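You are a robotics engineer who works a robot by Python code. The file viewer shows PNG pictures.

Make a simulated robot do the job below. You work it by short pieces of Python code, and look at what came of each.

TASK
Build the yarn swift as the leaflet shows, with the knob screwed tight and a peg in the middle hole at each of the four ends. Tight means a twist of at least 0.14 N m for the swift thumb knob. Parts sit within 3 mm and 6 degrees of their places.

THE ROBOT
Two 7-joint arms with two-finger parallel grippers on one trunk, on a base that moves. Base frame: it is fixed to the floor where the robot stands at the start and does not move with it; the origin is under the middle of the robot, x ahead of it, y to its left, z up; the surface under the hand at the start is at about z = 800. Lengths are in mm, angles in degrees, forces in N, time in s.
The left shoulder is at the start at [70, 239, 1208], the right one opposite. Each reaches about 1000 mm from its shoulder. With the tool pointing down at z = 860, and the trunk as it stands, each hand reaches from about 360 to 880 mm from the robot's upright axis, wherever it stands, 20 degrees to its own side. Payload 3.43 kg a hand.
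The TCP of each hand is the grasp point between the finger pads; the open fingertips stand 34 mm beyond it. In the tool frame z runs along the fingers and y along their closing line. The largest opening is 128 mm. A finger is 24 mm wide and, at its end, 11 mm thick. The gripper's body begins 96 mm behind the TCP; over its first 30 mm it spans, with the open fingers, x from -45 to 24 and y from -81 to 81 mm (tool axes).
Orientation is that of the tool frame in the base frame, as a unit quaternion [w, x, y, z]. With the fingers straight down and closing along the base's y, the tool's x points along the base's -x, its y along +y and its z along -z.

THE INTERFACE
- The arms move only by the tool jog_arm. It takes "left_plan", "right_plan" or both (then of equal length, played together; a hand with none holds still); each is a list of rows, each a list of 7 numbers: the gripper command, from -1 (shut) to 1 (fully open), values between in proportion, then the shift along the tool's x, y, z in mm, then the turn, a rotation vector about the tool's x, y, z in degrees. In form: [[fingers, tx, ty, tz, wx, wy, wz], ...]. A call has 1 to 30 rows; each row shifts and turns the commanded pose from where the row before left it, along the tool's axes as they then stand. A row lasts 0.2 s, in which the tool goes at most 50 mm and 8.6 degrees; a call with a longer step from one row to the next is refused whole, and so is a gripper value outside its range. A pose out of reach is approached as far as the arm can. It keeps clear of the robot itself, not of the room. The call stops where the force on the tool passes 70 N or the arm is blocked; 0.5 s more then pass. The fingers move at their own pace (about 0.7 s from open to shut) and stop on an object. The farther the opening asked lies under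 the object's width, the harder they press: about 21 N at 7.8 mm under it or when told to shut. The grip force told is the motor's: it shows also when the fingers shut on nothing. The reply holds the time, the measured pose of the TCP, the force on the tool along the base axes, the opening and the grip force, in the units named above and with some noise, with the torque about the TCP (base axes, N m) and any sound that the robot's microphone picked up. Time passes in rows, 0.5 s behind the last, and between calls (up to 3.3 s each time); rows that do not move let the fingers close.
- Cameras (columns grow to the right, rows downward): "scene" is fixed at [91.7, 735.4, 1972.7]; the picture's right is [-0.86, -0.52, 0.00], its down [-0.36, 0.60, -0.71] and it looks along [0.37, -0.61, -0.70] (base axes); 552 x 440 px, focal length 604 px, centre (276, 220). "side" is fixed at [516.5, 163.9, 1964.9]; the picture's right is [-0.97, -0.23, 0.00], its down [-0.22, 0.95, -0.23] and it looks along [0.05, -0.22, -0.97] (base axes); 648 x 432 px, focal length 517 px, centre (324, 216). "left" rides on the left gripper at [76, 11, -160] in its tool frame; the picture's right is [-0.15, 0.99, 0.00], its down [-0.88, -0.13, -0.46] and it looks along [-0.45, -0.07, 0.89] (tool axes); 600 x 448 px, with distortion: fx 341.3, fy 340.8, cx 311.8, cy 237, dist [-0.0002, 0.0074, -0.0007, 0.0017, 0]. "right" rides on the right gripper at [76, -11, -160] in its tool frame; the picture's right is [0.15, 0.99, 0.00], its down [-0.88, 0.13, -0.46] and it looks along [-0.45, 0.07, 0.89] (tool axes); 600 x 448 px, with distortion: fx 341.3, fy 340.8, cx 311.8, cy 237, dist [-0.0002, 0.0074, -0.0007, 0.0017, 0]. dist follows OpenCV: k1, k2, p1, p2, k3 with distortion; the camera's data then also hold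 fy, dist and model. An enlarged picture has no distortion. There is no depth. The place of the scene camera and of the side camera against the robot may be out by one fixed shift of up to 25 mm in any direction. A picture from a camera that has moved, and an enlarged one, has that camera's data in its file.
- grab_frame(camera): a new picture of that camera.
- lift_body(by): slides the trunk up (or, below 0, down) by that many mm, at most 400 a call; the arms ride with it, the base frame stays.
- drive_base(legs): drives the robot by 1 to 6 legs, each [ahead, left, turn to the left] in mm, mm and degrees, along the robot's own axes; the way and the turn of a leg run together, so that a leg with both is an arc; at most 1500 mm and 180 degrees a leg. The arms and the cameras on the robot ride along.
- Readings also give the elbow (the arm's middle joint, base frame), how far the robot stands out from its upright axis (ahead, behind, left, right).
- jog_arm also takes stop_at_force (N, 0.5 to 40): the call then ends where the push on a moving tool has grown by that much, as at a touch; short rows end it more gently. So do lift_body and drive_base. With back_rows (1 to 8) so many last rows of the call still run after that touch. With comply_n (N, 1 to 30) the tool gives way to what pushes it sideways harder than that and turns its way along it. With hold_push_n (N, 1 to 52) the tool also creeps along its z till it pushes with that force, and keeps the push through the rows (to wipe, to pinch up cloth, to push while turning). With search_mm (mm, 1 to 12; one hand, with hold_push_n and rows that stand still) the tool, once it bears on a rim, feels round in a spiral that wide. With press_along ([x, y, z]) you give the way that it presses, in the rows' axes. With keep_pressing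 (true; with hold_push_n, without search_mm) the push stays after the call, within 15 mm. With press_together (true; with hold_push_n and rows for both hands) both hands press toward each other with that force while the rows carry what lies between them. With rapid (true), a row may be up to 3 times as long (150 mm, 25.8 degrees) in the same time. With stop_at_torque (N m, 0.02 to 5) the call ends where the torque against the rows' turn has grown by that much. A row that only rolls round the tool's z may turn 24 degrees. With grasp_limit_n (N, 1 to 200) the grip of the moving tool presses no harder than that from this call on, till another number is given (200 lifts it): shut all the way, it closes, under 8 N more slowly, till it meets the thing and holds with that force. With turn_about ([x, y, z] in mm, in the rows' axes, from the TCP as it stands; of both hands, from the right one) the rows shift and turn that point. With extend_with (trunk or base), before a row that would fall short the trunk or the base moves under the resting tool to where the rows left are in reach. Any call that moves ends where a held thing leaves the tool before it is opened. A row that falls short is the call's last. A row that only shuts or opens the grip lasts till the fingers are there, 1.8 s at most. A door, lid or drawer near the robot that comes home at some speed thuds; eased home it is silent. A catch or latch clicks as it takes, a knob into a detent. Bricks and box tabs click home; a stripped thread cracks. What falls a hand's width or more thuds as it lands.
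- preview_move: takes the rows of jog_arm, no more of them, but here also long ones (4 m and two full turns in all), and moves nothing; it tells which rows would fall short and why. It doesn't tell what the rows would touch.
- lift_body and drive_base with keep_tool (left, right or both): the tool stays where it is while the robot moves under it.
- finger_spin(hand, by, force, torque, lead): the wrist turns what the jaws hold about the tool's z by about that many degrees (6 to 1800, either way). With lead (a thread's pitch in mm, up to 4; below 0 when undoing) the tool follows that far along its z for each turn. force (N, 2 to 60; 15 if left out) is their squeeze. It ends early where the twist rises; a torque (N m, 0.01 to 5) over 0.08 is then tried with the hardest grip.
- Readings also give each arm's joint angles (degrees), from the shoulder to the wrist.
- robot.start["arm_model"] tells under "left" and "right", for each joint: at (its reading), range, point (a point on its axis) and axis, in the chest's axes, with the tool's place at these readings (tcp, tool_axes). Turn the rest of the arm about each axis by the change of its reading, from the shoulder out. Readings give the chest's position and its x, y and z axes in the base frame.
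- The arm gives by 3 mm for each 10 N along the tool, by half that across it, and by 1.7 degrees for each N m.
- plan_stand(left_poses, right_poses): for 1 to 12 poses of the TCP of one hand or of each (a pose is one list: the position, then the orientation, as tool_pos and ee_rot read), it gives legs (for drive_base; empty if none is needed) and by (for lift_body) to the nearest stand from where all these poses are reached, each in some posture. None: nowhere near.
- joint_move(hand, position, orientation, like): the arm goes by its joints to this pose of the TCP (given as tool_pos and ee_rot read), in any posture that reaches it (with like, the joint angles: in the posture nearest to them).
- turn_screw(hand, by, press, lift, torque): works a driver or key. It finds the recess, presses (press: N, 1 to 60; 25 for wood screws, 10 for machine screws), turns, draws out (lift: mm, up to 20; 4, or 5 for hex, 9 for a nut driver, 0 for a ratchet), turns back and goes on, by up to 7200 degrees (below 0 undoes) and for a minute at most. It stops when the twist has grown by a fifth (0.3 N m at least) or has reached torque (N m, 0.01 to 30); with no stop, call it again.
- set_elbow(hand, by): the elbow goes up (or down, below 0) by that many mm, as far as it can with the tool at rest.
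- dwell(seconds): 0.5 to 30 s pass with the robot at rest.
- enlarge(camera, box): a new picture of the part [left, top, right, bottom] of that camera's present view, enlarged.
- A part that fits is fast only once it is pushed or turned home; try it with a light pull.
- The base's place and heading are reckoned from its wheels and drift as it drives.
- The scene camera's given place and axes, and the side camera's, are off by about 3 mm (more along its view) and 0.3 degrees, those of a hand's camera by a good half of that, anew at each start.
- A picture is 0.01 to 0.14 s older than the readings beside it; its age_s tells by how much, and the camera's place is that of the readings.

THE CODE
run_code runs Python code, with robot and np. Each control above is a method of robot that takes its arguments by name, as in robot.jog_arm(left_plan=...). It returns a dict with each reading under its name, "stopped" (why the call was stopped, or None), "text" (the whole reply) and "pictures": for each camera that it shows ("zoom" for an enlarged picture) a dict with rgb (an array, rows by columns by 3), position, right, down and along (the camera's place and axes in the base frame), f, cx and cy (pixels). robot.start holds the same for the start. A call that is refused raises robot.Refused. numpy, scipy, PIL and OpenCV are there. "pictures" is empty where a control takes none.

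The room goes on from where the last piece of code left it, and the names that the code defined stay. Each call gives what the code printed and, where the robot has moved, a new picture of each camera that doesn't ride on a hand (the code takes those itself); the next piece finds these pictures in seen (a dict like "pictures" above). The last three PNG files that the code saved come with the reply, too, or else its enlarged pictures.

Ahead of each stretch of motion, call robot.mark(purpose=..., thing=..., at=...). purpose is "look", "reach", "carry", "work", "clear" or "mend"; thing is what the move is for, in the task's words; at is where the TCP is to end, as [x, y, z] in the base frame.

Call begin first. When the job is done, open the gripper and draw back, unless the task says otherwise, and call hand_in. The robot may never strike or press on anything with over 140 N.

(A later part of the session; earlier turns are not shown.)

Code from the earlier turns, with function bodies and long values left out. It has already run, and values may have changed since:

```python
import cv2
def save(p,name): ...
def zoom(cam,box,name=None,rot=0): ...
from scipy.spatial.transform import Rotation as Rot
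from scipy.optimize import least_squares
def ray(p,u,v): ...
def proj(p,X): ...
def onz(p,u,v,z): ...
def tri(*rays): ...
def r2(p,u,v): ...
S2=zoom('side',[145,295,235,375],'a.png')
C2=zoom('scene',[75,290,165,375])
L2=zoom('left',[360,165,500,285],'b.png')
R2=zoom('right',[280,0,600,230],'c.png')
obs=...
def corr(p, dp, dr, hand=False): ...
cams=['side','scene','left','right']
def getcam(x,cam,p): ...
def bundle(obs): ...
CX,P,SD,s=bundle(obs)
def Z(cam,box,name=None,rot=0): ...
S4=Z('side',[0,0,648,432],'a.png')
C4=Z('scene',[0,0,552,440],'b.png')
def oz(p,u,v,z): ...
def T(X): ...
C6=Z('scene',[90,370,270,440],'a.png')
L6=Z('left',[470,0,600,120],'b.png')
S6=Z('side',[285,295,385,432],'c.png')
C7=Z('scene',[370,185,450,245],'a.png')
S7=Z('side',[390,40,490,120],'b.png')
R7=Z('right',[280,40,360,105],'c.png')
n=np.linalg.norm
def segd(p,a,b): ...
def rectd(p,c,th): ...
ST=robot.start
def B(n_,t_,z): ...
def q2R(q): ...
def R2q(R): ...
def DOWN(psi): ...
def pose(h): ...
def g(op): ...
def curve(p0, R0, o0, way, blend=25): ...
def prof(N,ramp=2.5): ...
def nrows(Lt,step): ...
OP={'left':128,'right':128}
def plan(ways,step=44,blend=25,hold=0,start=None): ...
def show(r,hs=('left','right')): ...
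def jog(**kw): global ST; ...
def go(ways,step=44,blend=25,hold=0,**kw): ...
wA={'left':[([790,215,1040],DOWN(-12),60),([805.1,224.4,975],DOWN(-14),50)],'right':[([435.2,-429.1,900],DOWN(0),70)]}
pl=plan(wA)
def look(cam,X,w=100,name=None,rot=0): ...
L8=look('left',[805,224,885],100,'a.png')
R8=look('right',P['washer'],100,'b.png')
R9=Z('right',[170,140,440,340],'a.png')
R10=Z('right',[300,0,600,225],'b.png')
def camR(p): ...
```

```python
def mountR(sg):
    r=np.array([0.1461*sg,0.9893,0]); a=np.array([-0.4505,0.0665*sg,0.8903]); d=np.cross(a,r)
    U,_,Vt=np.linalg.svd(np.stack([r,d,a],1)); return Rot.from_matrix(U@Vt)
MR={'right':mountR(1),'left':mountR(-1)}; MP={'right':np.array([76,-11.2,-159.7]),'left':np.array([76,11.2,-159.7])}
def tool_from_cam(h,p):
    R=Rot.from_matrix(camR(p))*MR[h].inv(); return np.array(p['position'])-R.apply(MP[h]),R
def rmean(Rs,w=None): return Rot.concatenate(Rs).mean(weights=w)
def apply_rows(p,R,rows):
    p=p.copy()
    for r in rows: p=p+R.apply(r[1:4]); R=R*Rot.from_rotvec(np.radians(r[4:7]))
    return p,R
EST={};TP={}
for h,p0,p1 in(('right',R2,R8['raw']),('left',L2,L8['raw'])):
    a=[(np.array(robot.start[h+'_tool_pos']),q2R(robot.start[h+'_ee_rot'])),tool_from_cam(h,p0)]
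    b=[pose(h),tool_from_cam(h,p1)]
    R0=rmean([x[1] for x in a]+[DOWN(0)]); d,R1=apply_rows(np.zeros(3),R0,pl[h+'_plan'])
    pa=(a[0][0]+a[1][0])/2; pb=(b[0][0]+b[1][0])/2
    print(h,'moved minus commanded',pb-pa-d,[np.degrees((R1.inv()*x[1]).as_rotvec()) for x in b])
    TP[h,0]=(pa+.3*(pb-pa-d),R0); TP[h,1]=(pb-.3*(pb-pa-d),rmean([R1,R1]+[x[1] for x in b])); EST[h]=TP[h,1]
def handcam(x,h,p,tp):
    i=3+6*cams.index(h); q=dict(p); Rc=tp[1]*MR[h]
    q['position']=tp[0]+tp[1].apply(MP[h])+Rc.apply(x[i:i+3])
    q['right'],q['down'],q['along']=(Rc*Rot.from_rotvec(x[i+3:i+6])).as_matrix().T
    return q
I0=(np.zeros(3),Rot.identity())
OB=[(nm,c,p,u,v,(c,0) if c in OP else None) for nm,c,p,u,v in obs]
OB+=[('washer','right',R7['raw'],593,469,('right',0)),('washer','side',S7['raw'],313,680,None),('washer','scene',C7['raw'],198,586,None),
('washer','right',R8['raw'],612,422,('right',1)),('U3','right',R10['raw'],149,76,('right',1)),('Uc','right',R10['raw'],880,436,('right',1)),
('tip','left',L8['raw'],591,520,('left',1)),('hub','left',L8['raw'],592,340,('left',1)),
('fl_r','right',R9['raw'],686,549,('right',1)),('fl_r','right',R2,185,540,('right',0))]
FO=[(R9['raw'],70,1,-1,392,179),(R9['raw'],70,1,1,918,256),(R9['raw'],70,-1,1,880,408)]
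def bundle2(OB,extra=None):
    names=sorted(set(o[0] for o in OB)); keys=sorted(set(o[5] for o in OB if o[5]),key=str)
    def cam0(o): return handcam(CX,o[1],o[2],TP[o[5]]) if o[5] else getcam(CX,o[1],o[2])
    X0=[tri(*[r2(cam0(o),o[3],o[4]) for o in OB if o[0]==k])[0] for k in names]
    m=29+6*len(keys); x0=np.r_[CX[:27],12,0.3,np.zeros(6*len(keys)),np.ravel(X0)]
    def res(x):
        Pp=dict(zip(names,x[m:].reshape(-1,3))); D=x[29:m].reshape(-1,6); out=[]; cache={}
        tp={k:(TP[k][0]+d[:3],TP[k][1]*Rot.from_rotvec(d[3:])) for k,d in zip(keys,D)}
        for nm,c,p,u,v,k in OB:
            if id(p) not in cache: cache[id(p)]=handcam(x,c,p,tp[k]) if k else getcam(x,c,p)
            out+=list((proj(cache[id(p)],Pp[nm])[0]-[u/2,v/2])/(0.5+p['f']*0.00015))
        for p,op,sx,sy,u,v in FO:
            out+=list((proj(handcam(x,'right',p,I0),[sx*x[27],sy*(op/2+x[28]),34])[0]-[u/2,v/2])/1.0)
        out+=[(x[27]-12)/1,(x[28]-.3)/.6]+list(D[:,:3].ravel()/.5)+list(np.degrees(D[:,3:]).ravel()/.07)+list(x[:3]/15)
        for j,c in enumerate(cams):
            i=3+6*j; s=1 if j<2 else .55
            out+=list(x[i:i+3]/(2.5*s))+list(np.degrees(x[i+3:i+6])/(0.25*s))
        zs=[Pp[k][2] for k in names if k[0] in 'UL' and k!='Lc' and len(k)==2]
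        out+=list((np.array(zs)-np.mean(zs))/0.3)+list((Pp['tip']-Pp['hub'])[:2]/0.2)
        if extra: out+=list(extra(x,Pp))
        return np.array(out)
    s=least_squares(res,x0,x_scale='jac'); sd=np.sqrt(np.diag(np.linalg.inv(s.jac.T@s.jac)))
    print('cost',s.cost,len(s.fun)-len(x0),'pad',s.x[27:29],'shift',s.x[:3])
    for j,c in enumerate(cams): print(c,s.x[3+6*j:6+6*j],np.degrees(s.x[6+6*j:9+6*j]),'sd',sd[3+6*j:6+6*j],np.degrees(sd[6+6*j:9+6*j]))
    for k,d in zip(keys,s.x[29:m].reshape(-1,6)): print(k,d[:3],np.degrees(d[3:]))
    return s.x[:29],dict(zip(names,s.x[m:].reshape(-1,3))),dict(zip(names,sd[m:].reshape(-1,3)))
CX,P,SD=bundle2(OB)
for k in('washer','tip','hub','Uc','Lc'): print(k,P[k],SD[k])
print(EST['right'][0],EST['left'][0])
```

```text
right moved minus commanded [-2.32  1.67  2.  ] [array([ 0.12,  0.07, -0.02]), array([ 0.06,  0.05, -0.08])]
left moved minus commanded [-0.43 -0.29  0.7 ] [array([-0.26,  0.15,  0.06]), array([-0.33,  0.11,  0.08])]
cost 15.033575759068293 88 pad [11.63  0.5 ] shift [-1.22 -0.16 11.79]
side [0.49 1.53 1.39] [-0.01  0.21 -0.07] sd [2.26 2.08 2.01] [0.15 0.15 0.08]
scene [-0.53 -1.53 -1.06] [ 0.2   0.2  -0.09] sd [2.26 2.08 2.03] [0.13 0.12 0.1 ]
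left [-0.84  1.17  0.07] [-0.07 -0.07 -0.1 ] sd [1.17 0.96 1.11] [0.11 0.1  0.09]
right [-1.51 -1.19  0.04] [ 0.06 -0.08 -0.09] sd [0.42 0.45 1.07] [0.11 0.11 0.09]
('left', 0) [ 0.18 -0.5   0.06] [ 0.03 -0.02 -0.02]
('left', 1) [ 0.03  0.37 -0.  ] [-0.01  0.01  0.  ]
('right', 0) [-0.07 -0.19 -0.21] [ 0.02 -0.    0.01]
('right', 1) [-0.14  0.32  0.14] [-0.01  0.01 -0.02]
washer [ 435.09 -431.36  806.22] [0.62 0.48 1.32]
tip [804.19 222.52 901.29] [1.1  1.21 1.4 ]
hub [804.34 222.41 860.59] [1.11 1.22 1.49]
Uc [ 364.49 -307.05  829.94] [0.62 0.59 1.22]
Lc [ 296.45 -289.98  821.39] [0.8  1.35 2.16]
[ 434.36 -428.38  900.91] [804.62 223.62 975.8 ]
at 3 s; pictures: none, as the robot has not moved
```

```python
def reading(h): return np.array(ST[h+'_tool_pos'],float),q2R(ST[h+'_ee_rot'])
def pose(h): return EST[h]
STOP=[1]
def update(pred):
    STOP[0]+=1
    for h in('left','right'):
        a=reading(h); b=tool_from_cam(h,robot.grab_frame(camera=h)['pictures'][h])
        pm=(a[0]+b[0])/2; Rm=rmean([a[1],b[1]])
        if pred.get(h) is not None:
            p,R,dist=pred[h]; e=pm-p; er=np.degrees((R.inv()*Rm).as_rotvec())
            if dist>0: print(h,'meas-pred',e,er)
            k=1 if n(e)>3.5 else (0.75 if dist>100 else 0.5); kr=1 if n(er)>.5 else k
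            EST[h]=(p+k*e,R*Rot.from_rotvec(np.radians(kr*er)))
        else: EST[h]=(pm,Rm)
        TP[h,STOP[0]]=EST[h]
def show(r,hs=('left','right')):
    print('stop#',STOP[0],'t',r['t'],'stopped:',r['stopped'])
    for h in hs:
        e=(EST[h][1]*DOWN(0).inv()).as_euler('zyx',degrees=True)
        print(h,EST[h][0],'ypr',e,'F',r[h+'_force'],'Tq',r[h+'_ft_torque'],'open',r[h+'_opening'],r[h+'_grasp_force'],'\n  j',r[h+'_joint angles'],'elb',r[h+'_elbow'])
    for k in r:
        if k not in robot.start and 'joints allow' not in k: print(k,':',r[k])
def jog(**kw):
    global ST
    r=robot.jog_arm(**kw); ST=r; hs=[h for h in('left','right') if h+'_plan' in kw]; pred={}
    for h in('left','right'):
        if h in hs:
            OP[h]=(kw[h+'_plan'][-1][0]+1)*64
            p,R=apply_rows(*EST[h],kw[h+'_plan'])
            pred[h]=None if (r['stopped'] or 'hold_push_n' in kw or 'comply_n' in kw) else (p,R,n(p-EST[h][0])+1e-6)
        else: pred[h]=(*EST[h],0)
    update(pred); show(r,hs); return r
def Z(cam,box,name=None,rot=0):
    p=zoom(cam,box,name,rot); q=handcam(CX,cam,p,EST[cam]) if cam in OP else getcam(CX,cam,p)
    q['raw']=p; q['cam']=cam; q['key']=(cam,STOP[0]) if cam in OP else None; return q
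def look(cam,X,w=100,name=None,rot=0):
    p=robot.grab_frame(camera=cam)['pictures'][cam]; H,Wd=p['rgb'].shape[:2]
    u,v=proj(handcam(CX,cam,p,EST[cam]) if cam in OP else getcam(CX,cam,p),X)[0]; h=w*H/Wd
    u=np.clip(u,w/2,Wd-w/2); v=np.clip(v,h/2,H-h/2)
    return Z(cam,[int(round(u-w/2)),int(round(v-h/2)),int(round(u+w/2)),int(round(v+h/2))],name,rot)
go({'left':[([804.3,222.5,899.5],DOWN(-14),24)],'right':[([435.1,-431.4,835.3],DOWN(0),52)]},step=25,hold=2)
R11=look('right',P['washer'],170,'a.png'); C9=look('scene',P['washer'],60,'b.png'); L9=look('left',[804,222,880],150,'c.png')
```

```text
left meas-pred [-0.66  1.07  0.22] [-0.07  0.18  0.15]
right meas-pred [-1.    0.08  0.86] [ 0.06 -0.06 -0.12]
stop# 2 t 5.0 stopped: None
left [803.97 223.03 899.61] ypr [-14.08   0.08   0.05] F [0.0, 0.1, 1.2] Tq [-0.03, -0.03, -0.01] open 25.1 0.0 
  j [82.4, 18.5, -83.2, 45.1, 81.8, -87.9, 12.1] elb [482.5, 342.6, 1157.5]
right [ 434.6  -431.36  835.73] ypr [ 0.06 -0.03 -0.03] F [-0.1, -0.1, -0.9] Tq [0.0, 0.0, 0.04] open 53.2 0.0 
  j [-52.6, 122.5, 12.4, 123.4, 81.5, -42.5, 56.2] elb [275.2, -598.2, 1326.5]
left_mean force : [-0.3, -0.19, 0.01]
right_mean force : [0.61, 0.03, 0.13]
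at 5 s; pictures: scene, side, a.png, b.png, c.png
```

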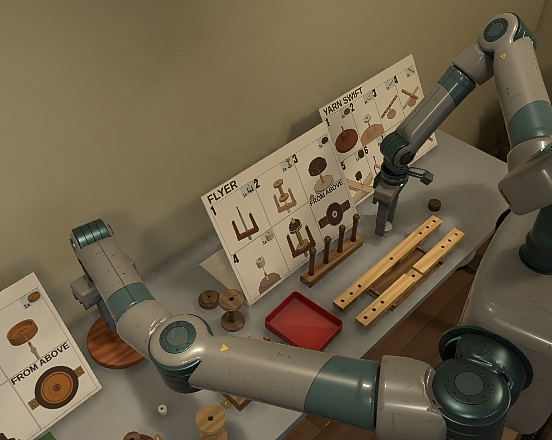

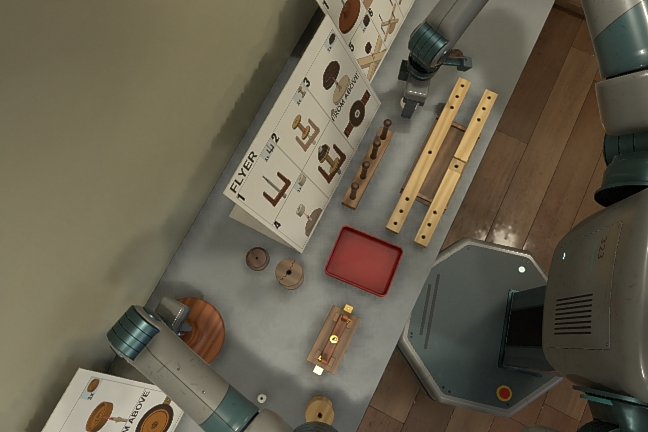

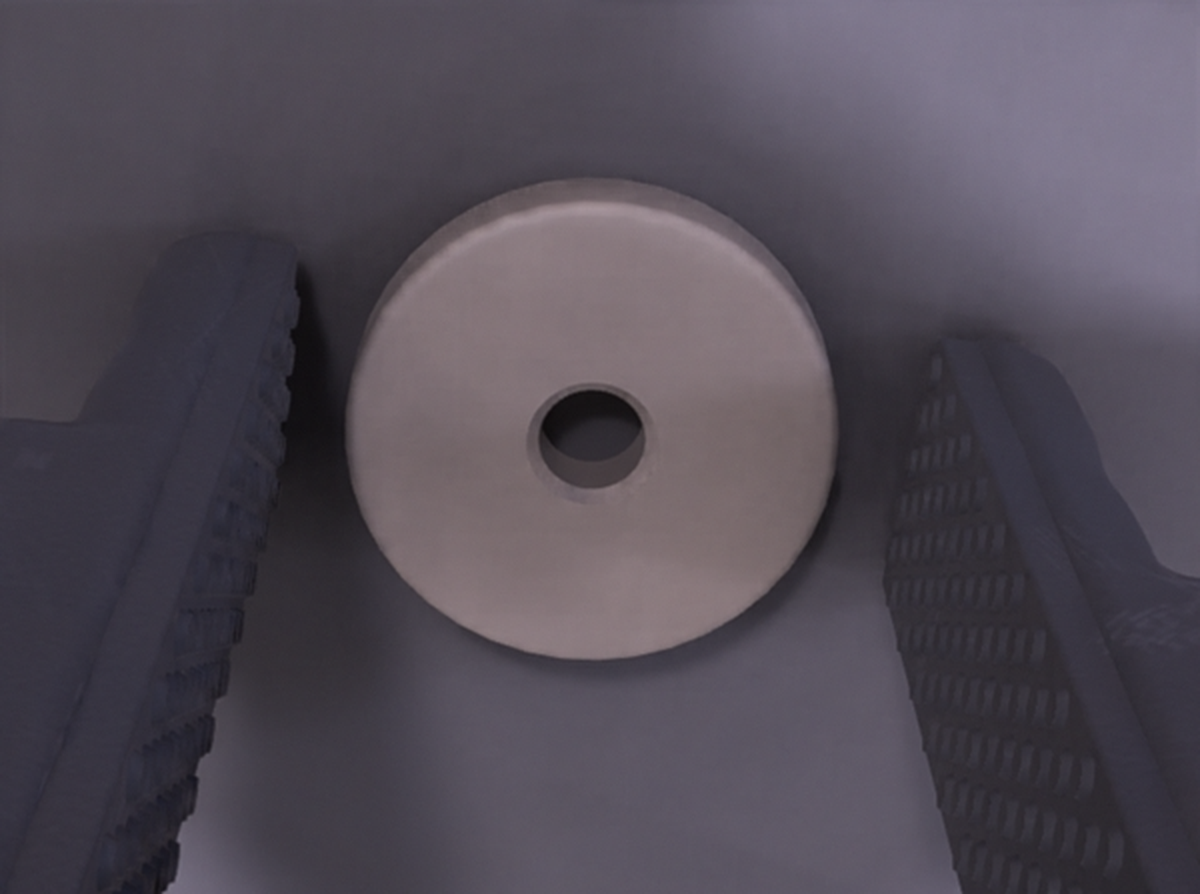

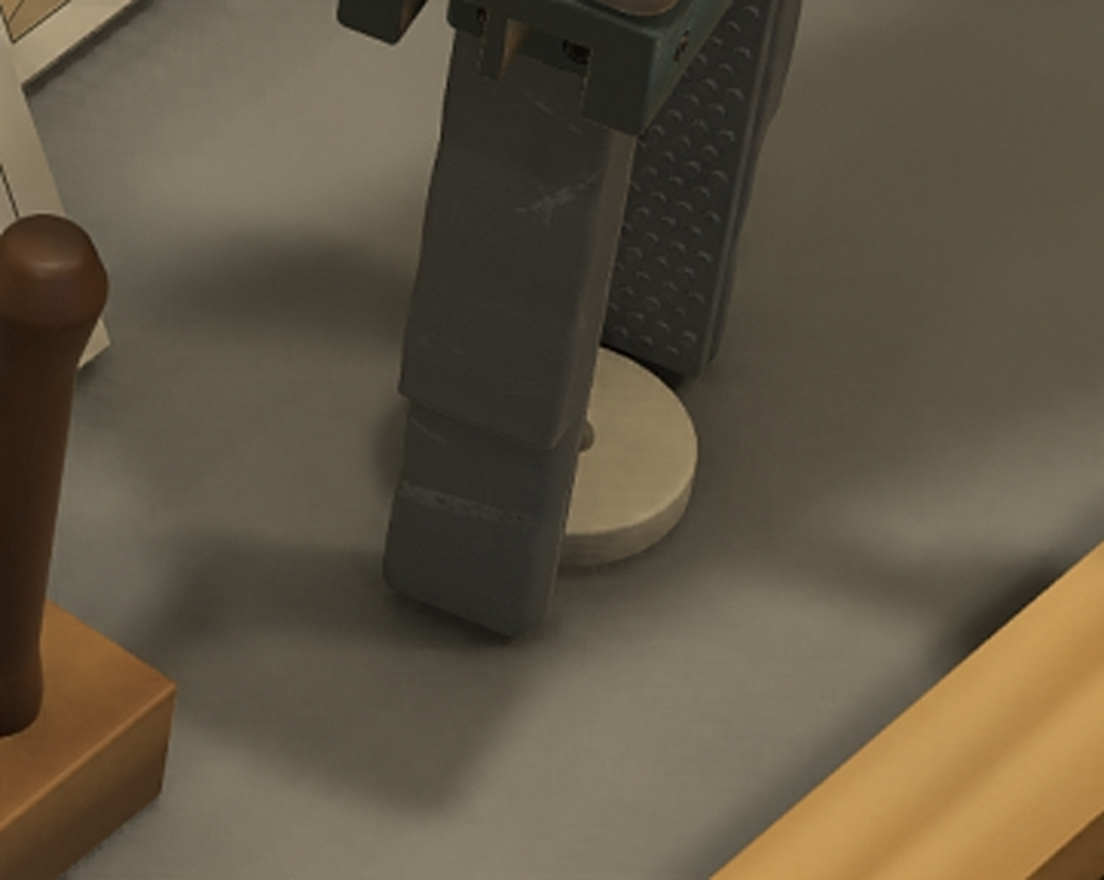

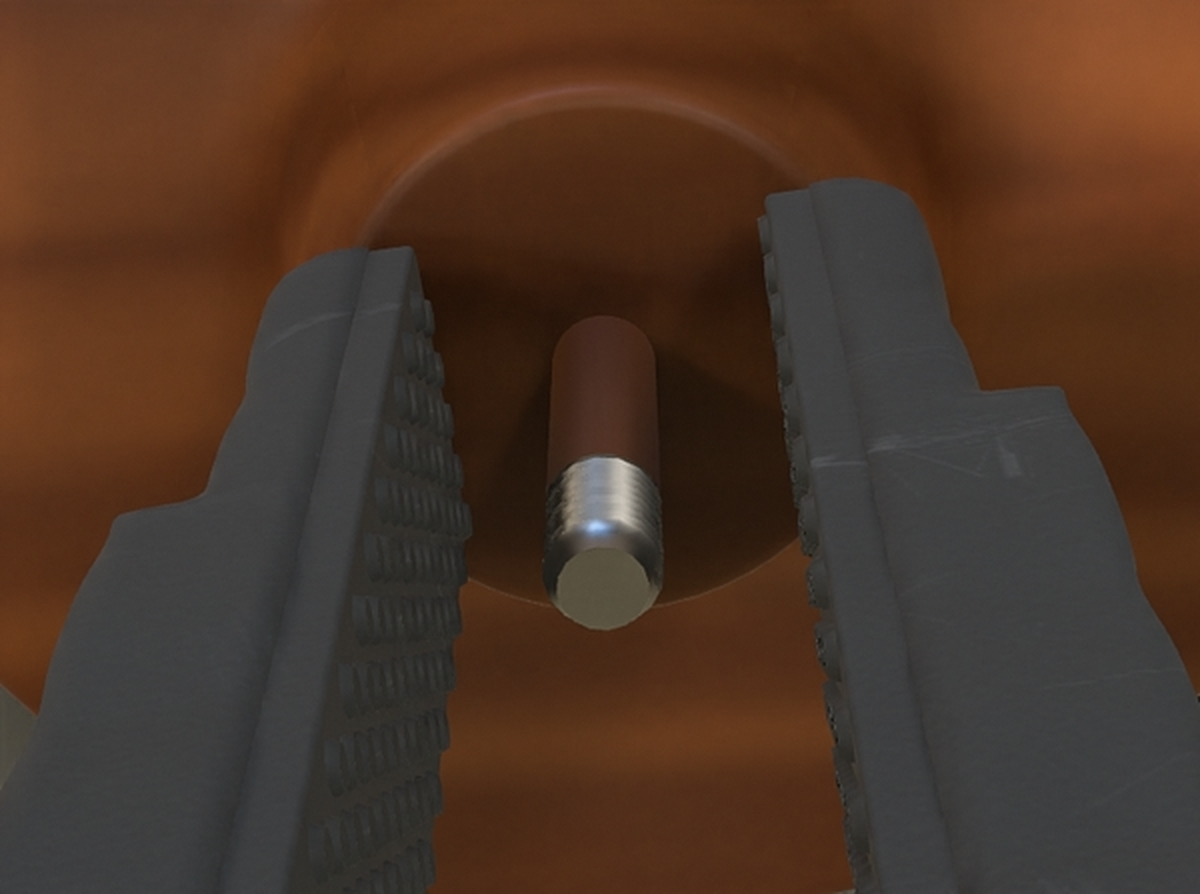

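```python
z0=[-1,0,0,0,0,0,0]
jog(left_plan=[z0],right_plan=[z0])
if ST['left_opening']>3 and ST['right_opening']>35:
    robot.mark(purpose='carry',thing='swift base (left hand) and washer (right hand)',at=[float(v) for v in B(435,-605,899)])
    pL,RL=pose('left'); pR,RR=pose('right')
    go({'left':[(pL+[0,0,15],RL,0)],'right':[(pR+[0,0,15],RR,0)]},step=6,hold=2,stop_at_force=16)
R12=look('right',pose('right')[0]-[0,0,30],170,'a.png'); look('scene',B(437,277,900),150,'b.png'); look('side',[804,222,840],110,'c.png');
```

```text
left meas-pred [ 0.05 -0.69  0.86] [ 0.15 -0.23 -0.35]
right meas-pred [-0.98  0.08  0.41] [-0.16  0.11 -0.08]
stop# 3 t 6.2 stopped: None
left [803.99 222.69 900.04] ypr [-13.9   -0.02  -0.05] F [0.5, -1.1, -0.2] Tq [0.05, -0.05, 0.04] open 7.7 21.2 
  j [82.3, 18.6, -83.1, 45.4, 81.7, -87.7, 12.7] elb [487.1, 342.0, 1157.6]
right [ 434.11 -431.32  835.93] ypr [0.1  0.02 0.05] F [0.2, -0.1, -0.1] Tq [0.02, -0.01, -0.03] open 40.4 21.5 
  j [-52.5, 122.4, 12.3, 123.3, 81.9, -42.5, 55.7] elb [276.0, -600.1, 1326.8]
left_mean force : [0.56, -0.38, 0.04]
right_mean force : [0.4, -0.3, 0.03]
left meas-pred [-0.01 -0.06 -4.41] [ 0.05  0.13 -0.22]
right meas-pred [1.2  0.07 0.4 ] [-0.07  0.1  -0.02]
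stop# 4 t 7.7 stopped: None
left [803.98 222.63 910.63] ypr [-13.68   0.12  -0.06] F [-1.0, 0.7, -12.6] Tq [0.04, 0.0, 0.01] open 7.7 21.1 
  j [83.1, 18.9, -82.7, 46.2, 81.7, -88.8, 13.2] elb [483.8, 350.9, 1163.2]
right [ 434.71 -431.28  851.13] ypr [0.11 0.07 0.09] F [0.1, 0.0, -0.5] Tq [0.0, -0.01, 0.04] open 40.4 21.0 
  j [-49.4, 122.0, 11.5, 124.2, 84.0, -43.9, 54.2] elb [265.9, -599.1, 1333.7]
left_mean force : [-0.28, 0.46, -13.52]
right_mean force : [-0.26, -0.34, -0.13]
at 8 s; pictures: scene, side, a.png, b.png, c.png
```

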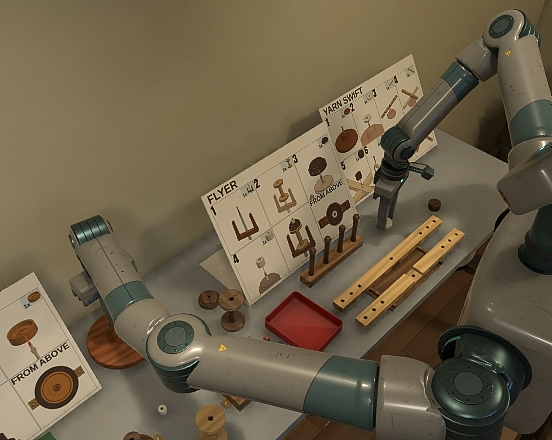

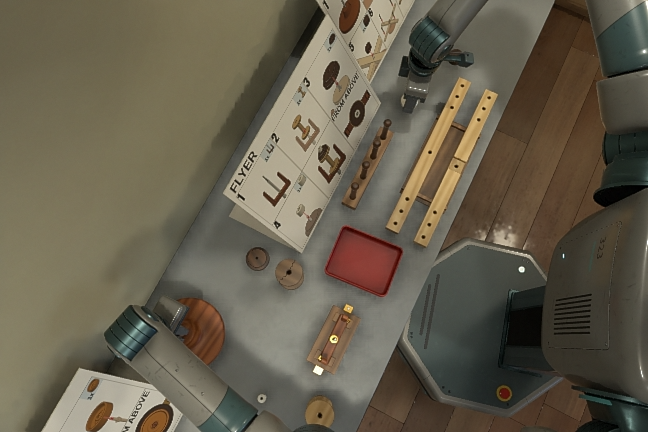

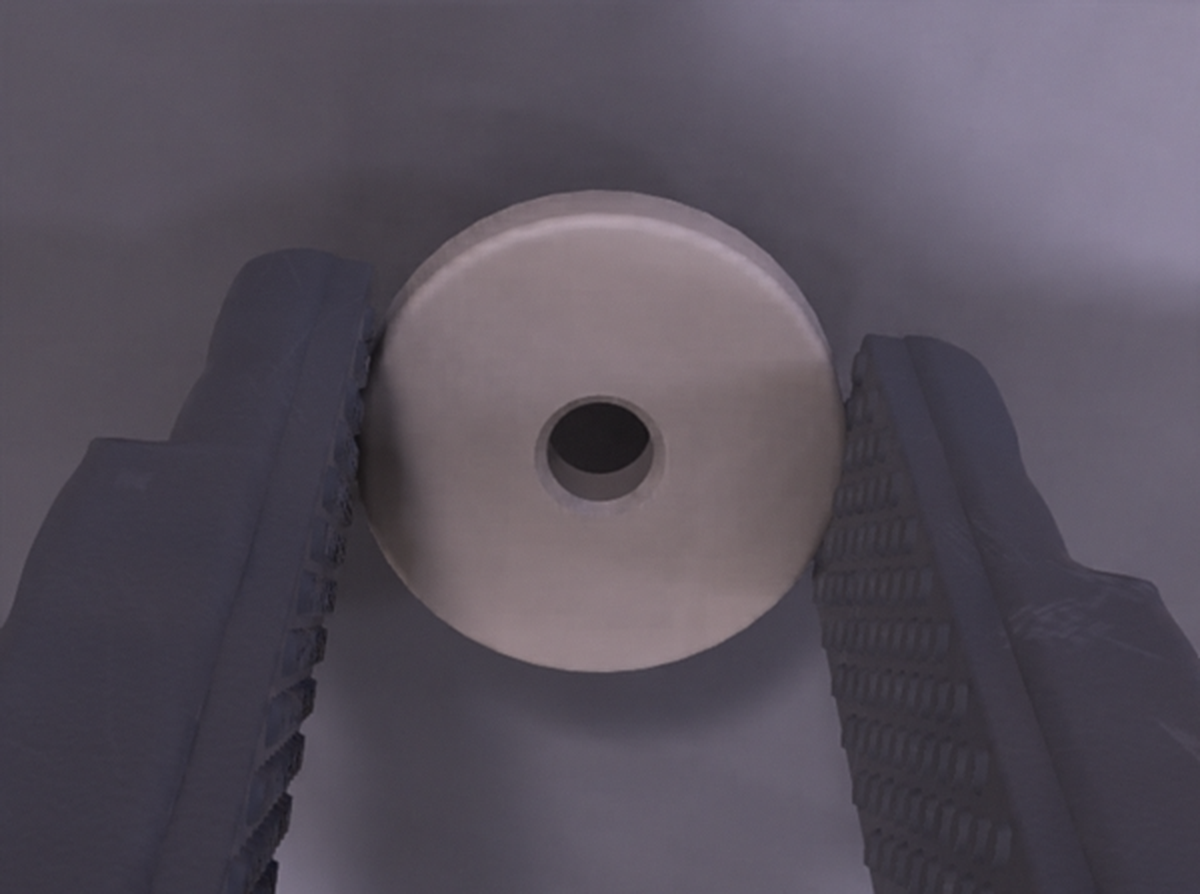

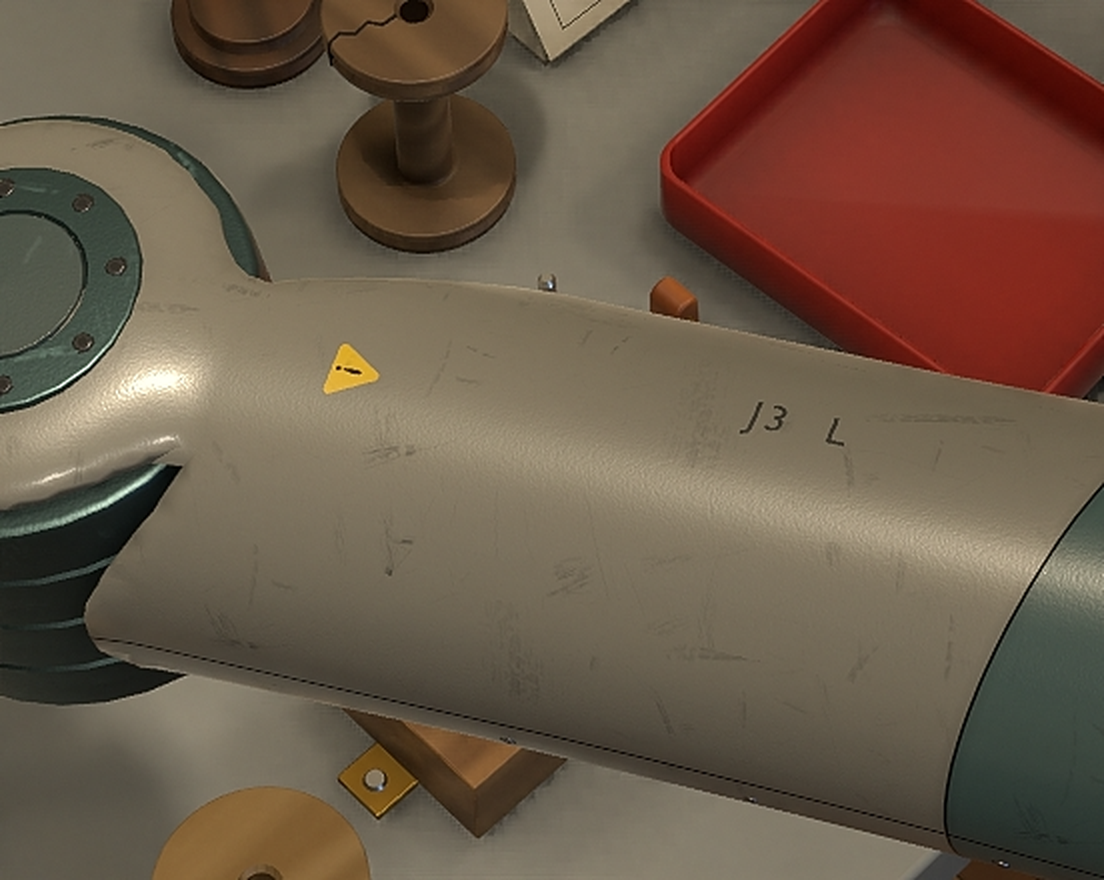

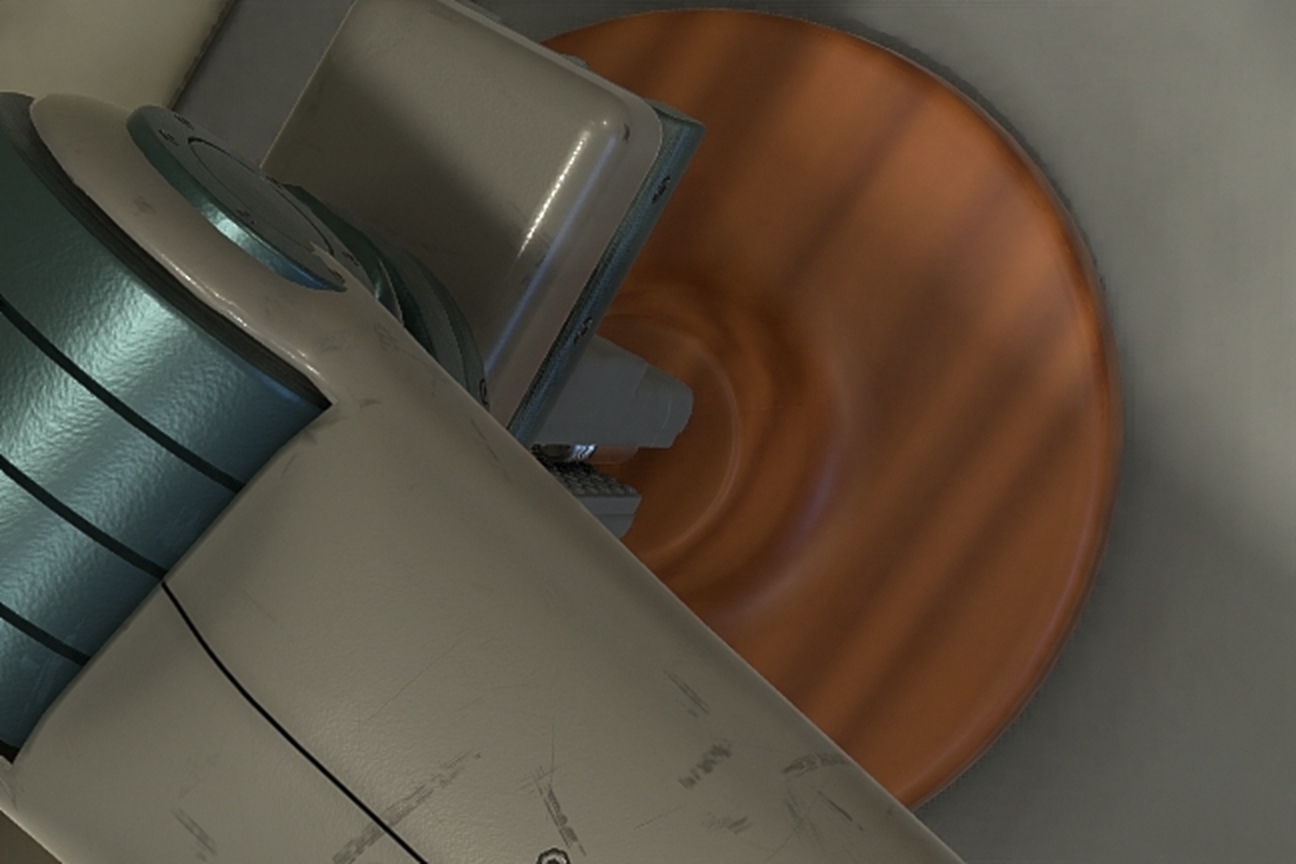

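```python
L10=look('left',pose('left')[0]-[0,0,19.6],150,'a.png'); C10=Z('scene',[75,290,165,375],'b.png')
for q in (L9,L10): print(q['f'],q['cx'],q['cy'])
Cq=look('scene',B(437,277,900),150); print('flyer tip',T(tri(r2(Cq,546,277),r2(S6,650,279))[0]))
```

```text
1358.9 299.4 322.8
1358.9 291.4 326.8
flyer tip [437.01 276.41 978.17]
at 8 s; pictures: a.png, b.png
```

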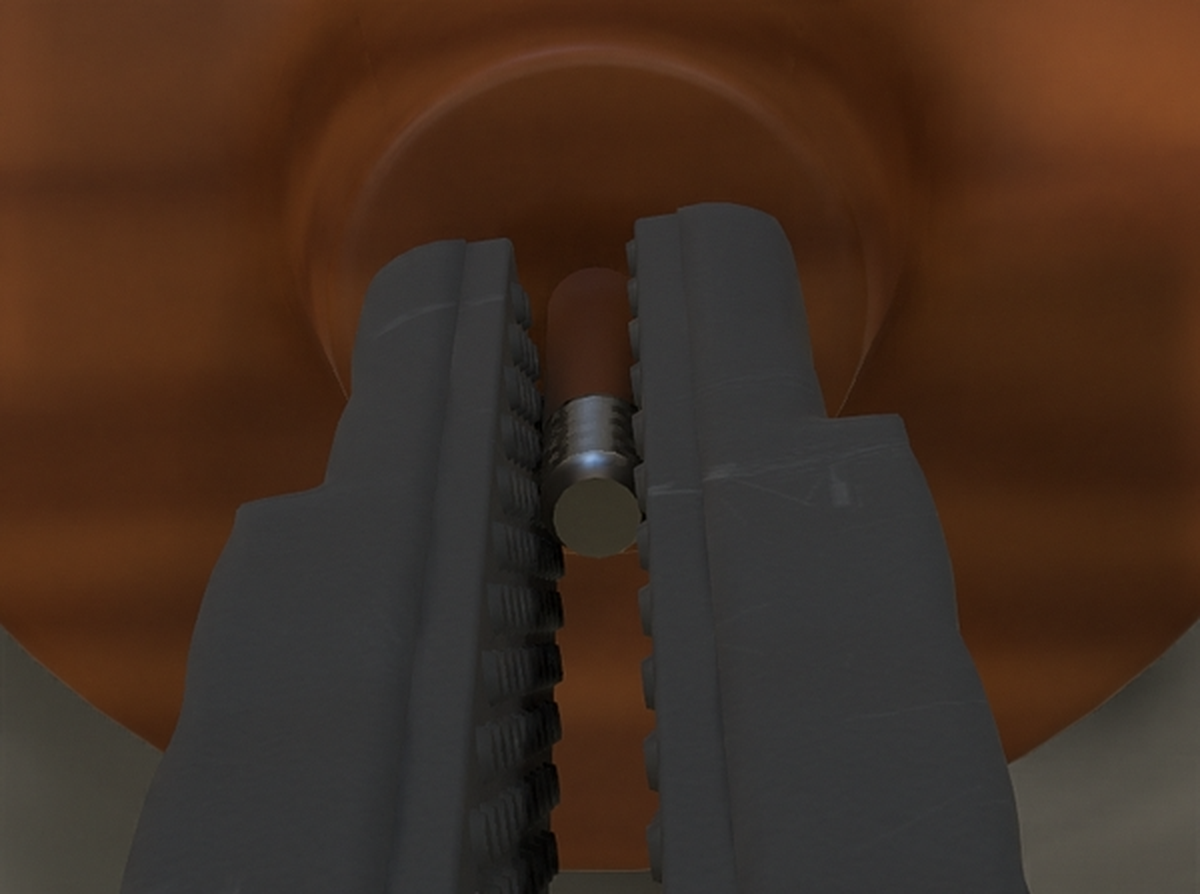

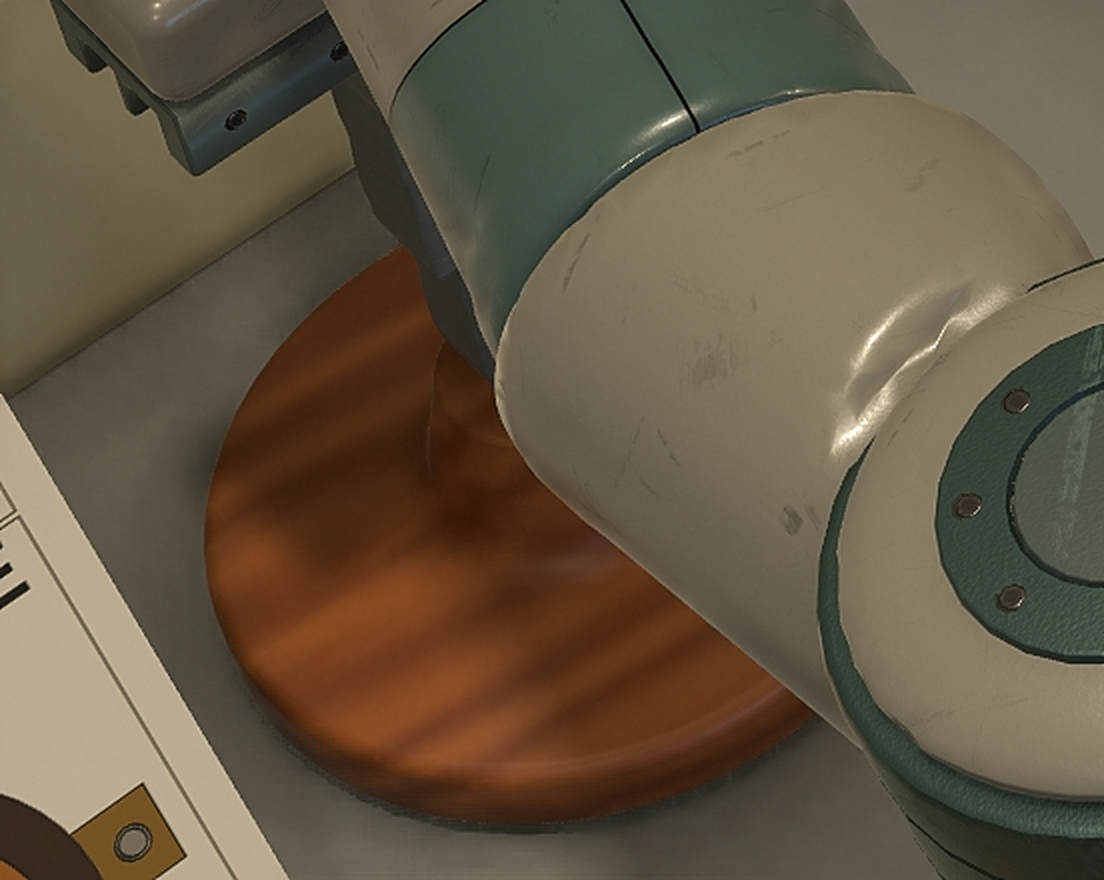

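```python
def gray(p): return cv2.cvtColor(np.asarray(p['rgb']).astype('uint8'),cv2.COLOR_RGB2GRAY).astype('float32')
def red(p):
    a=np.asarray(p['rgb']).astype('float32'); return (a[...,0]-a[...,1])/(a.sum(2)+1)
def shift(a,b,box):
    x0,y0,x1,y1=box; A=a[y0:y1,x0:x1].copy(); Bb=b[y0:y1,x0:x1].copy()
    Wm=np.eye(2,3,dtype='float32'); cc,Wm=cv2.findTransformECC(A,Bb,Wm,cv2.MOTION_TRANSLATION); return round(cc,3),Wm[:,2]
print('base',shift(red(C2),red(C10),(95,200,380,425)),'leaflet',shift(gray(C2),gray(C10),(0,300,100,440)))
S10=Z('side',[145,295,235,375],'a.png')
print('side base',shift(red(S2),red(S10),(340,5,470,120)))
print(C2['f']/1350,S2['f']/1170)
```

```text
base (0.693, array([-2.38,  4.08], dtype=float32)) leaflet (1.0, array([-0.03,  0.  ], dtype=float32))
side base (0.997, array([0.67, 2.  ], dtype=float32))
2.3177037037037036 2.385897435897436
at 8 s; pictures: a.png
```

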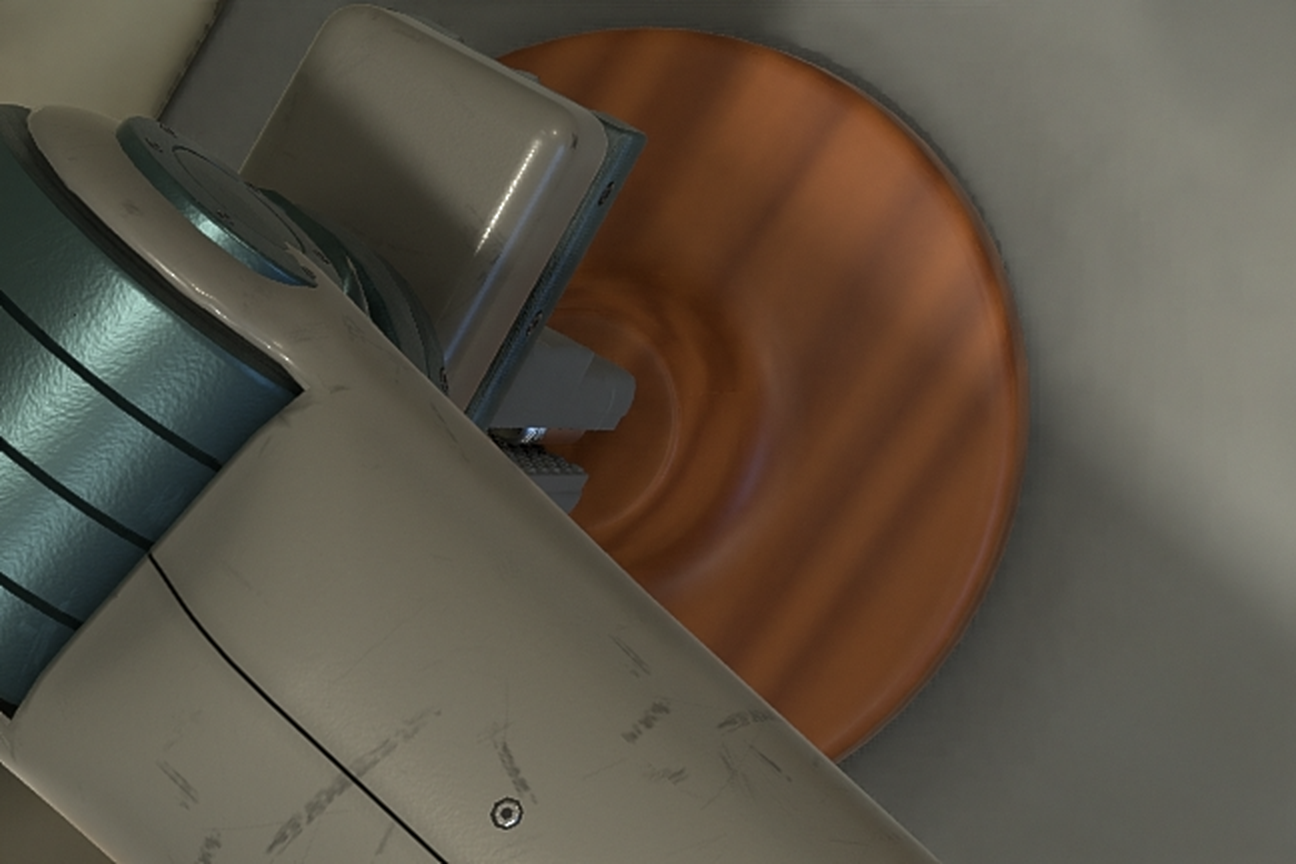

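```python
def RC(q): 
    r=getcam(CX,q['cam'],q['raw']) if q['cam'] not in OP else handcam(CX,q['cam'],q['raw'],TP[q.get('key') or (q['cam'],0)]); return r
print('scene base',shift(red(C2),red(C10),(95,250,230,425)))
bob2=T(tri(r2(RC(C6),738,746),r2(RC(S6),552,760))[0]); nut=T(tri(r2(RC(C6),443,687),r2(RC(L6),456,509))[0])
fa=T(tri(r2(Cq,674,292),r2(RC(S6),714,140))[0]); fb=T(oz(RC(S6),580,418,fa[2]))
lf=T(tri(r2(RC(S4),387,788),r2(RC(C4),204,775))[0]); print(bob2,nut,fa,fb,lf,T(P['bob']),T(P['whorl']),T(P['tip']))
print('bob r',n(oz(RC(C6),647,750,889)-oz(RC(C6),830,750,889))/2,'base r',n(oz(S10,1022,420,815)[:2]-P['hub'][:2]))
circ=[(T(P['bob'])[:2],31),(bob2[:2],31),(fa[:2],12),(fb[:2],14),((437,276),6),((476,550),20)]+[((x,lf[1]),0) for x in range(685,843,5)]+[((x,136),0) for x in range(620,740,10)]
out=[]
for nc in range(570,690,4):
  for tc in range(300,420,4):
    c=np.array([nc,tc],float)
    bc=min(n(c-nut[:2])-10,n(c-T(P['bob'])[:2])-31,n(c-T(P['whorl'])[:2])-28,segd(c,np.array([469,211.]),np.array([469,345.])))-84
    if bc<15: continue
    for th in range(20,70,1):
        t_=np.radians(th)
        m=min(min(rectd(p,c,t_+k*np.pi/2)-r for p,r in circ) for k in (0,1))
        m=min(m,842-nc-max(210*np.cos(t_)+15*np.sin(t_),210*np.sin(t_)+15*np.cos(t_)))
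        out.append((round(m,1),nc,tc,th,round(bc,1)))
out.sort(reverse=True); print(np.array(out[:15]))
```

```text
scene base (0.998, array([-0.54,  1.36], dtype=float32))
[396.84 419.56 888.82] [518.16 455.   813.11] [437.44 226.61 919.69] [436.63 321.97 919.69] [654.44 514.7  804.38] [584.5  195.32 889.07] [672.62 193.94 816.63] [726.83 409.83 901.29]
bob r 28.849788896885446 base r 80.7222579576359
[[ 26.6 606.  324.   46.   15.5]
 [ 26.2 614.  328.   45.   20.9]
 [ 26.2 610.  324.   45.   16.2]
 [ 26.  606.  324.   47.   15.5]
 [ 25.6 614.  324.   44.   17. ]
 [ 25.5 642.  340.   41.   37.2]
 [ 25.5 618.  328.   44.   21.8]
 [ 25.4 622.  332.   44.   26.7]
 [ 25.3 646.  340.   40.   36.5]
 [ 25.2 610.  328.   46.   20.1]
 [ 25.  610.  324.   46.   16.2]
 [ 24.9 618.  324.   43.   18. ]
 [ 24.9 614.  328.   46.   20.9]
 [ 24.8 642.  336.   40.   33.3]
 [ 24.7 622.  328.   43.   22.9]]
at 8 s; pictures: none, as the robot has not moved
```

```python
SP=B(618,329,901); print(SP)
def longrows(h,way):
    p,R=pose(h); rows=[]
    for p2,R2_,o in way:
        rows.append([g(o)]+[float(a) for a in R.inv().apply(np.array(p2)-p)]+[float(a) for a in np.degrees((R.inv()*R2_).as_rotvec())]); p,R=np.array(p2,float),R2_
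    return rows
def prev(h,way): return robot.preview_move(**{h+'_plan':longrows(h,way)})['text']
def PQ(p,psi): return [float(v) for v in p]+[float(v) for v in R2q(DOWN(psi))]
zl=pose('left')[0][2]
wS=[(B(718,390,zl),DOWN(-42),0),(B(700,372,zl),DOWN(-62),0),(B(618,329,zl),DOWN(-70),0)]
print(prev('left',wS))
th=np.radians(44); H=[B(618+160*np.cos(th+k*np.pi/2),329+160*np.sin(th+k*np.pi/2),1000) for k in range(4)]; print(np.array(H))
def stand(**k):
    r=robot.plan_stand(**k); return r['text'].replace('\n',' ')
for psi in(0,30,120):
    print(psi,stand(right_poses=[PQ([SP[0],SP[1],z],psi) for z in(890,950,1060)]))
for k in range(4): print('hole',k,'R',stand(right_poses=[PQ(H[k],0),PQ(H[k]+[0,0,70],0)]),'L',stand(left_poses=[PQ(H[k],0),PQ(H[k]+[0,0,70],0)]))
for t_ in(-200,-145,-90,-35): print('peg',t_,'R',stand(right_poses=[PQ(B(543,t_,930),76)]),'L',stand(left_poses=[PQ(B(543,t_,930),-104)]))
print('arm',stand(right_poses=[PQ(B(357,-210,845),76),PQ(B(427,-210,845),76),PQ([345,-578,836],0)]))
```

```text
[679.09 170.31 901.  ]
every row is in reach
[[ 817.58  250.43 1000.  ]
 [ 598.97  308.81 1000.  ]
 [ 540.59   90.19 1000.  ]
 [ 759.21   31.82 1000.  ]]
0 legs: [[75.0, 150.0, 0.0]] by: 0.0
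30 legs: [[150.0, 75.0, 0.0]] by: 0.0
120 legs: [[150.0, 75.0, 0.0]] by: 0.0
hole 0 R legs: [[225.0, 225.0, 0.0]] by: 0.0 L legs: [[150.0, 0.0, 0.0]] by: 0.0
hole 1 R legs: [[75.0, 150.0, 0.0]] by: 0.0 L legs: [] by: 0.0
hole 2 R legs: [] by: 0.0 L legs: [] by: 0.0
hole 3 R legs: [[150.0, 0.0, 0.0]] by: 0.0 L legs: [[150.0, 0.0, 0.0]] by: 0.0
peg -200 R legs: [] by: 0.0 L legs: [[75.0, -75.0, 0.0]] by: 0.0
peg -145 R legs: [] by: 0.0 L legs: [[0.0, -75.0, 0.0]] by: 0.0
peg -90 R legs: [] by: 0.0 L legs: [[75.0, 0.0, 0.0]] by: 0.0
peg -35 R legs: [] by: 0.0 L legs: [] by: 0.0
arm legs: [] by: 100.0
at 8 s; pictures: scene, side
```

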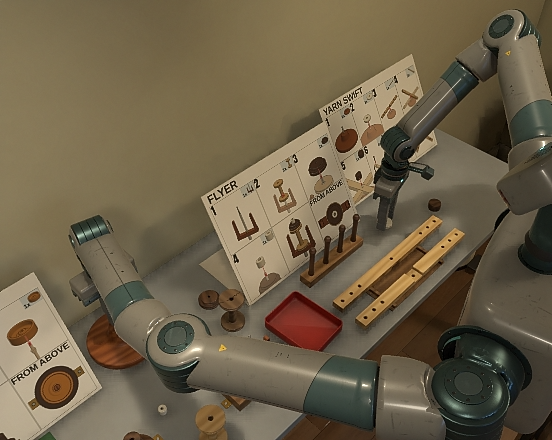

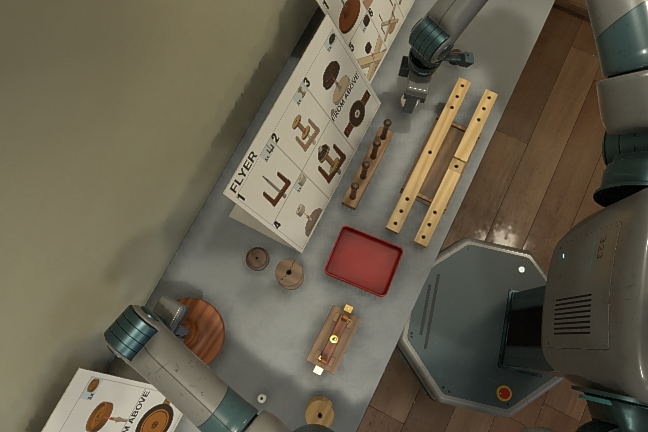

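```python
poses=[([SP[0],SP[1],890],30),([SP[0],SP[1],1060],120),(H[0],30),(H[0]+[0,0,70],30),(H[1],30),(H[2],30),(H[3],30),(B(543,-200,930),76),(B(357,-210,845),76),(B(427,-210,845),76),([345,-578,836],0),(B(440,-210,1060),76)]
for n0,t0,hd in [(0,300,0),(40,280,0),(60,260,0),(40,240,8),(0,280,8),(60,300,0),(40,320,-5)]:
    o=B(n0,t0,0); Rr=Rot.from_euler('z',-hd,degrees=True)
    ps=[PQ(Rr.apply(np.array(p)-o),psi-hd) for p,psi in poses]
    print(n0,t0,hd,o,stand(right_poses=ps),[int(n(np.array(p[:2])-[70,-239])) for p in ps])
```

```text
0 300 0 [ 72.32 291.15   0.  ] legs: [[75.0, 0.0, 0.0]] by: 0.0 [549, 549, 703, 703, 523, 400, 617, 505, 374, 421, 661, 431]
40 280 0 [106.32 262.1    0.  ] legs: [[75.0, 0.0, 0.0]] by: -100.0 [523, 523, 680, 680, 510, 370, 582, 461, 335, 379, 624, 388]
60 260 0 [120.91 237.87   0.  ] legs: [[0.0, 0.0, 15.0]] by: -100.0 [517, 517, 675, 675, 512, 361, 569, 433, 307, 351, 597, 360]
40 240 8 [ 96.68 223.28   0.  ] legs: [[0.0, 0.0, 15.0]] by: -100.0 [510, 510, 668, 668, 507, 353, 561, 425, 302, 344, 592, 353]
0 280 8 [ 67.5  271.74   0.  ] legs: [[75.0, -75.0, 0.0]] by: 100.0 [524, 524, 679, 679, 503, 373, 589, 481, 357, 401, 646, 410]
60 300 0 [130.55 276.69   0.  ] legs: [] by: 0.0 [496, 496, 652, 652, 481, 344, 558, 457, 341, 381, 632, 389]
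40 320 -5 [115.96 300.92   0.  ] legs: [[75.0, 0.0, 0.0]] by: -100.0 [526, 526, 680, 680, 501, 377, 594, 494, 370, 414, 659, 423]
at 8 s; pictures: scene, side
```

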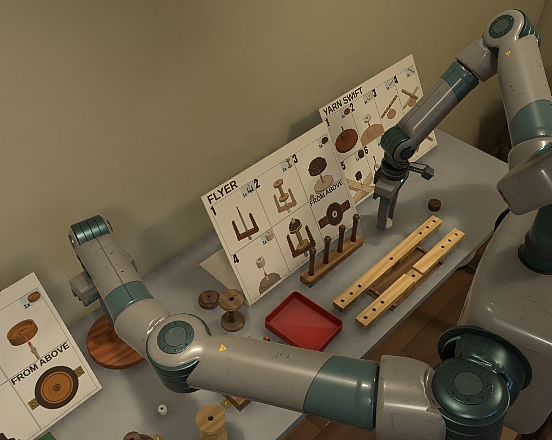

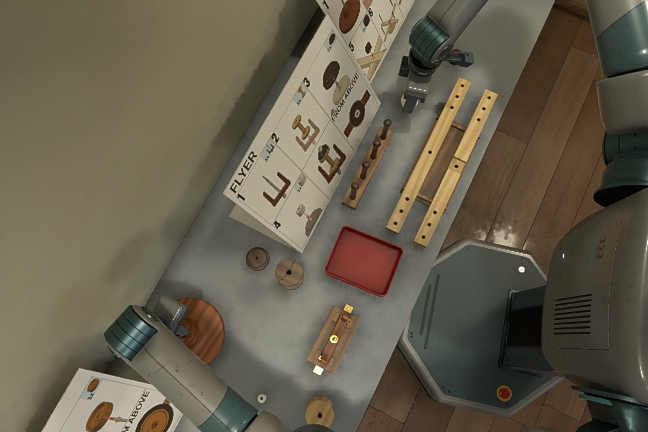

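```python
def mark(pu,th_,at): robot.mark(purpose=pu,thing=th_,at=[round(float(v),1) for v in at])
mark('carry','swift base',wS[-1][0])
pR,RR=pose('right')
go({'left':wS,'right':[(pR+[0,0,140],DOWN(0),0)]},step=16,blend=20,stop_at_force=30)
look('left',pose('left')[0]-[0,0,19.6],150,'a.png'); look('side',SP-[0,0,80],300,'b.png');
```

```text
left meas-pred [2.28 1.58 5.54] [-0.44 -0.24  0.19]
right meas-pred [ 0.85 -0.27 -0.56] [-0.12  0.09 -0.01]
stop# 5 t 16.3 stopped: None
left [681.37 171.89 916.17] ypr [-70.19  -0.5   -0.08] F [6.3, -0.6, -3.1] Tq [-0.05, -0.15, 0.08] open 7.7 21.0 
  j [82.2, 30.5, -85.1, 85.5, 82.8, -89.9, -15.5] elb [451.3, 426.5, 1155.8]
right [ 435.35 -431.48  990.71] ypr [0.01 0.07 0.09] F [0.0, 0.0, 0.8] Tq [0.02, -0.03, 0.0] open 40.4 20.6 
  j [-24.5, 120.8, 8.7, 127.0, 103.1, -58.9, 42.4] elb [191.0, -603.6, 1397.0]
at 16 s; pictures: scene, side, a.png, b.png
```

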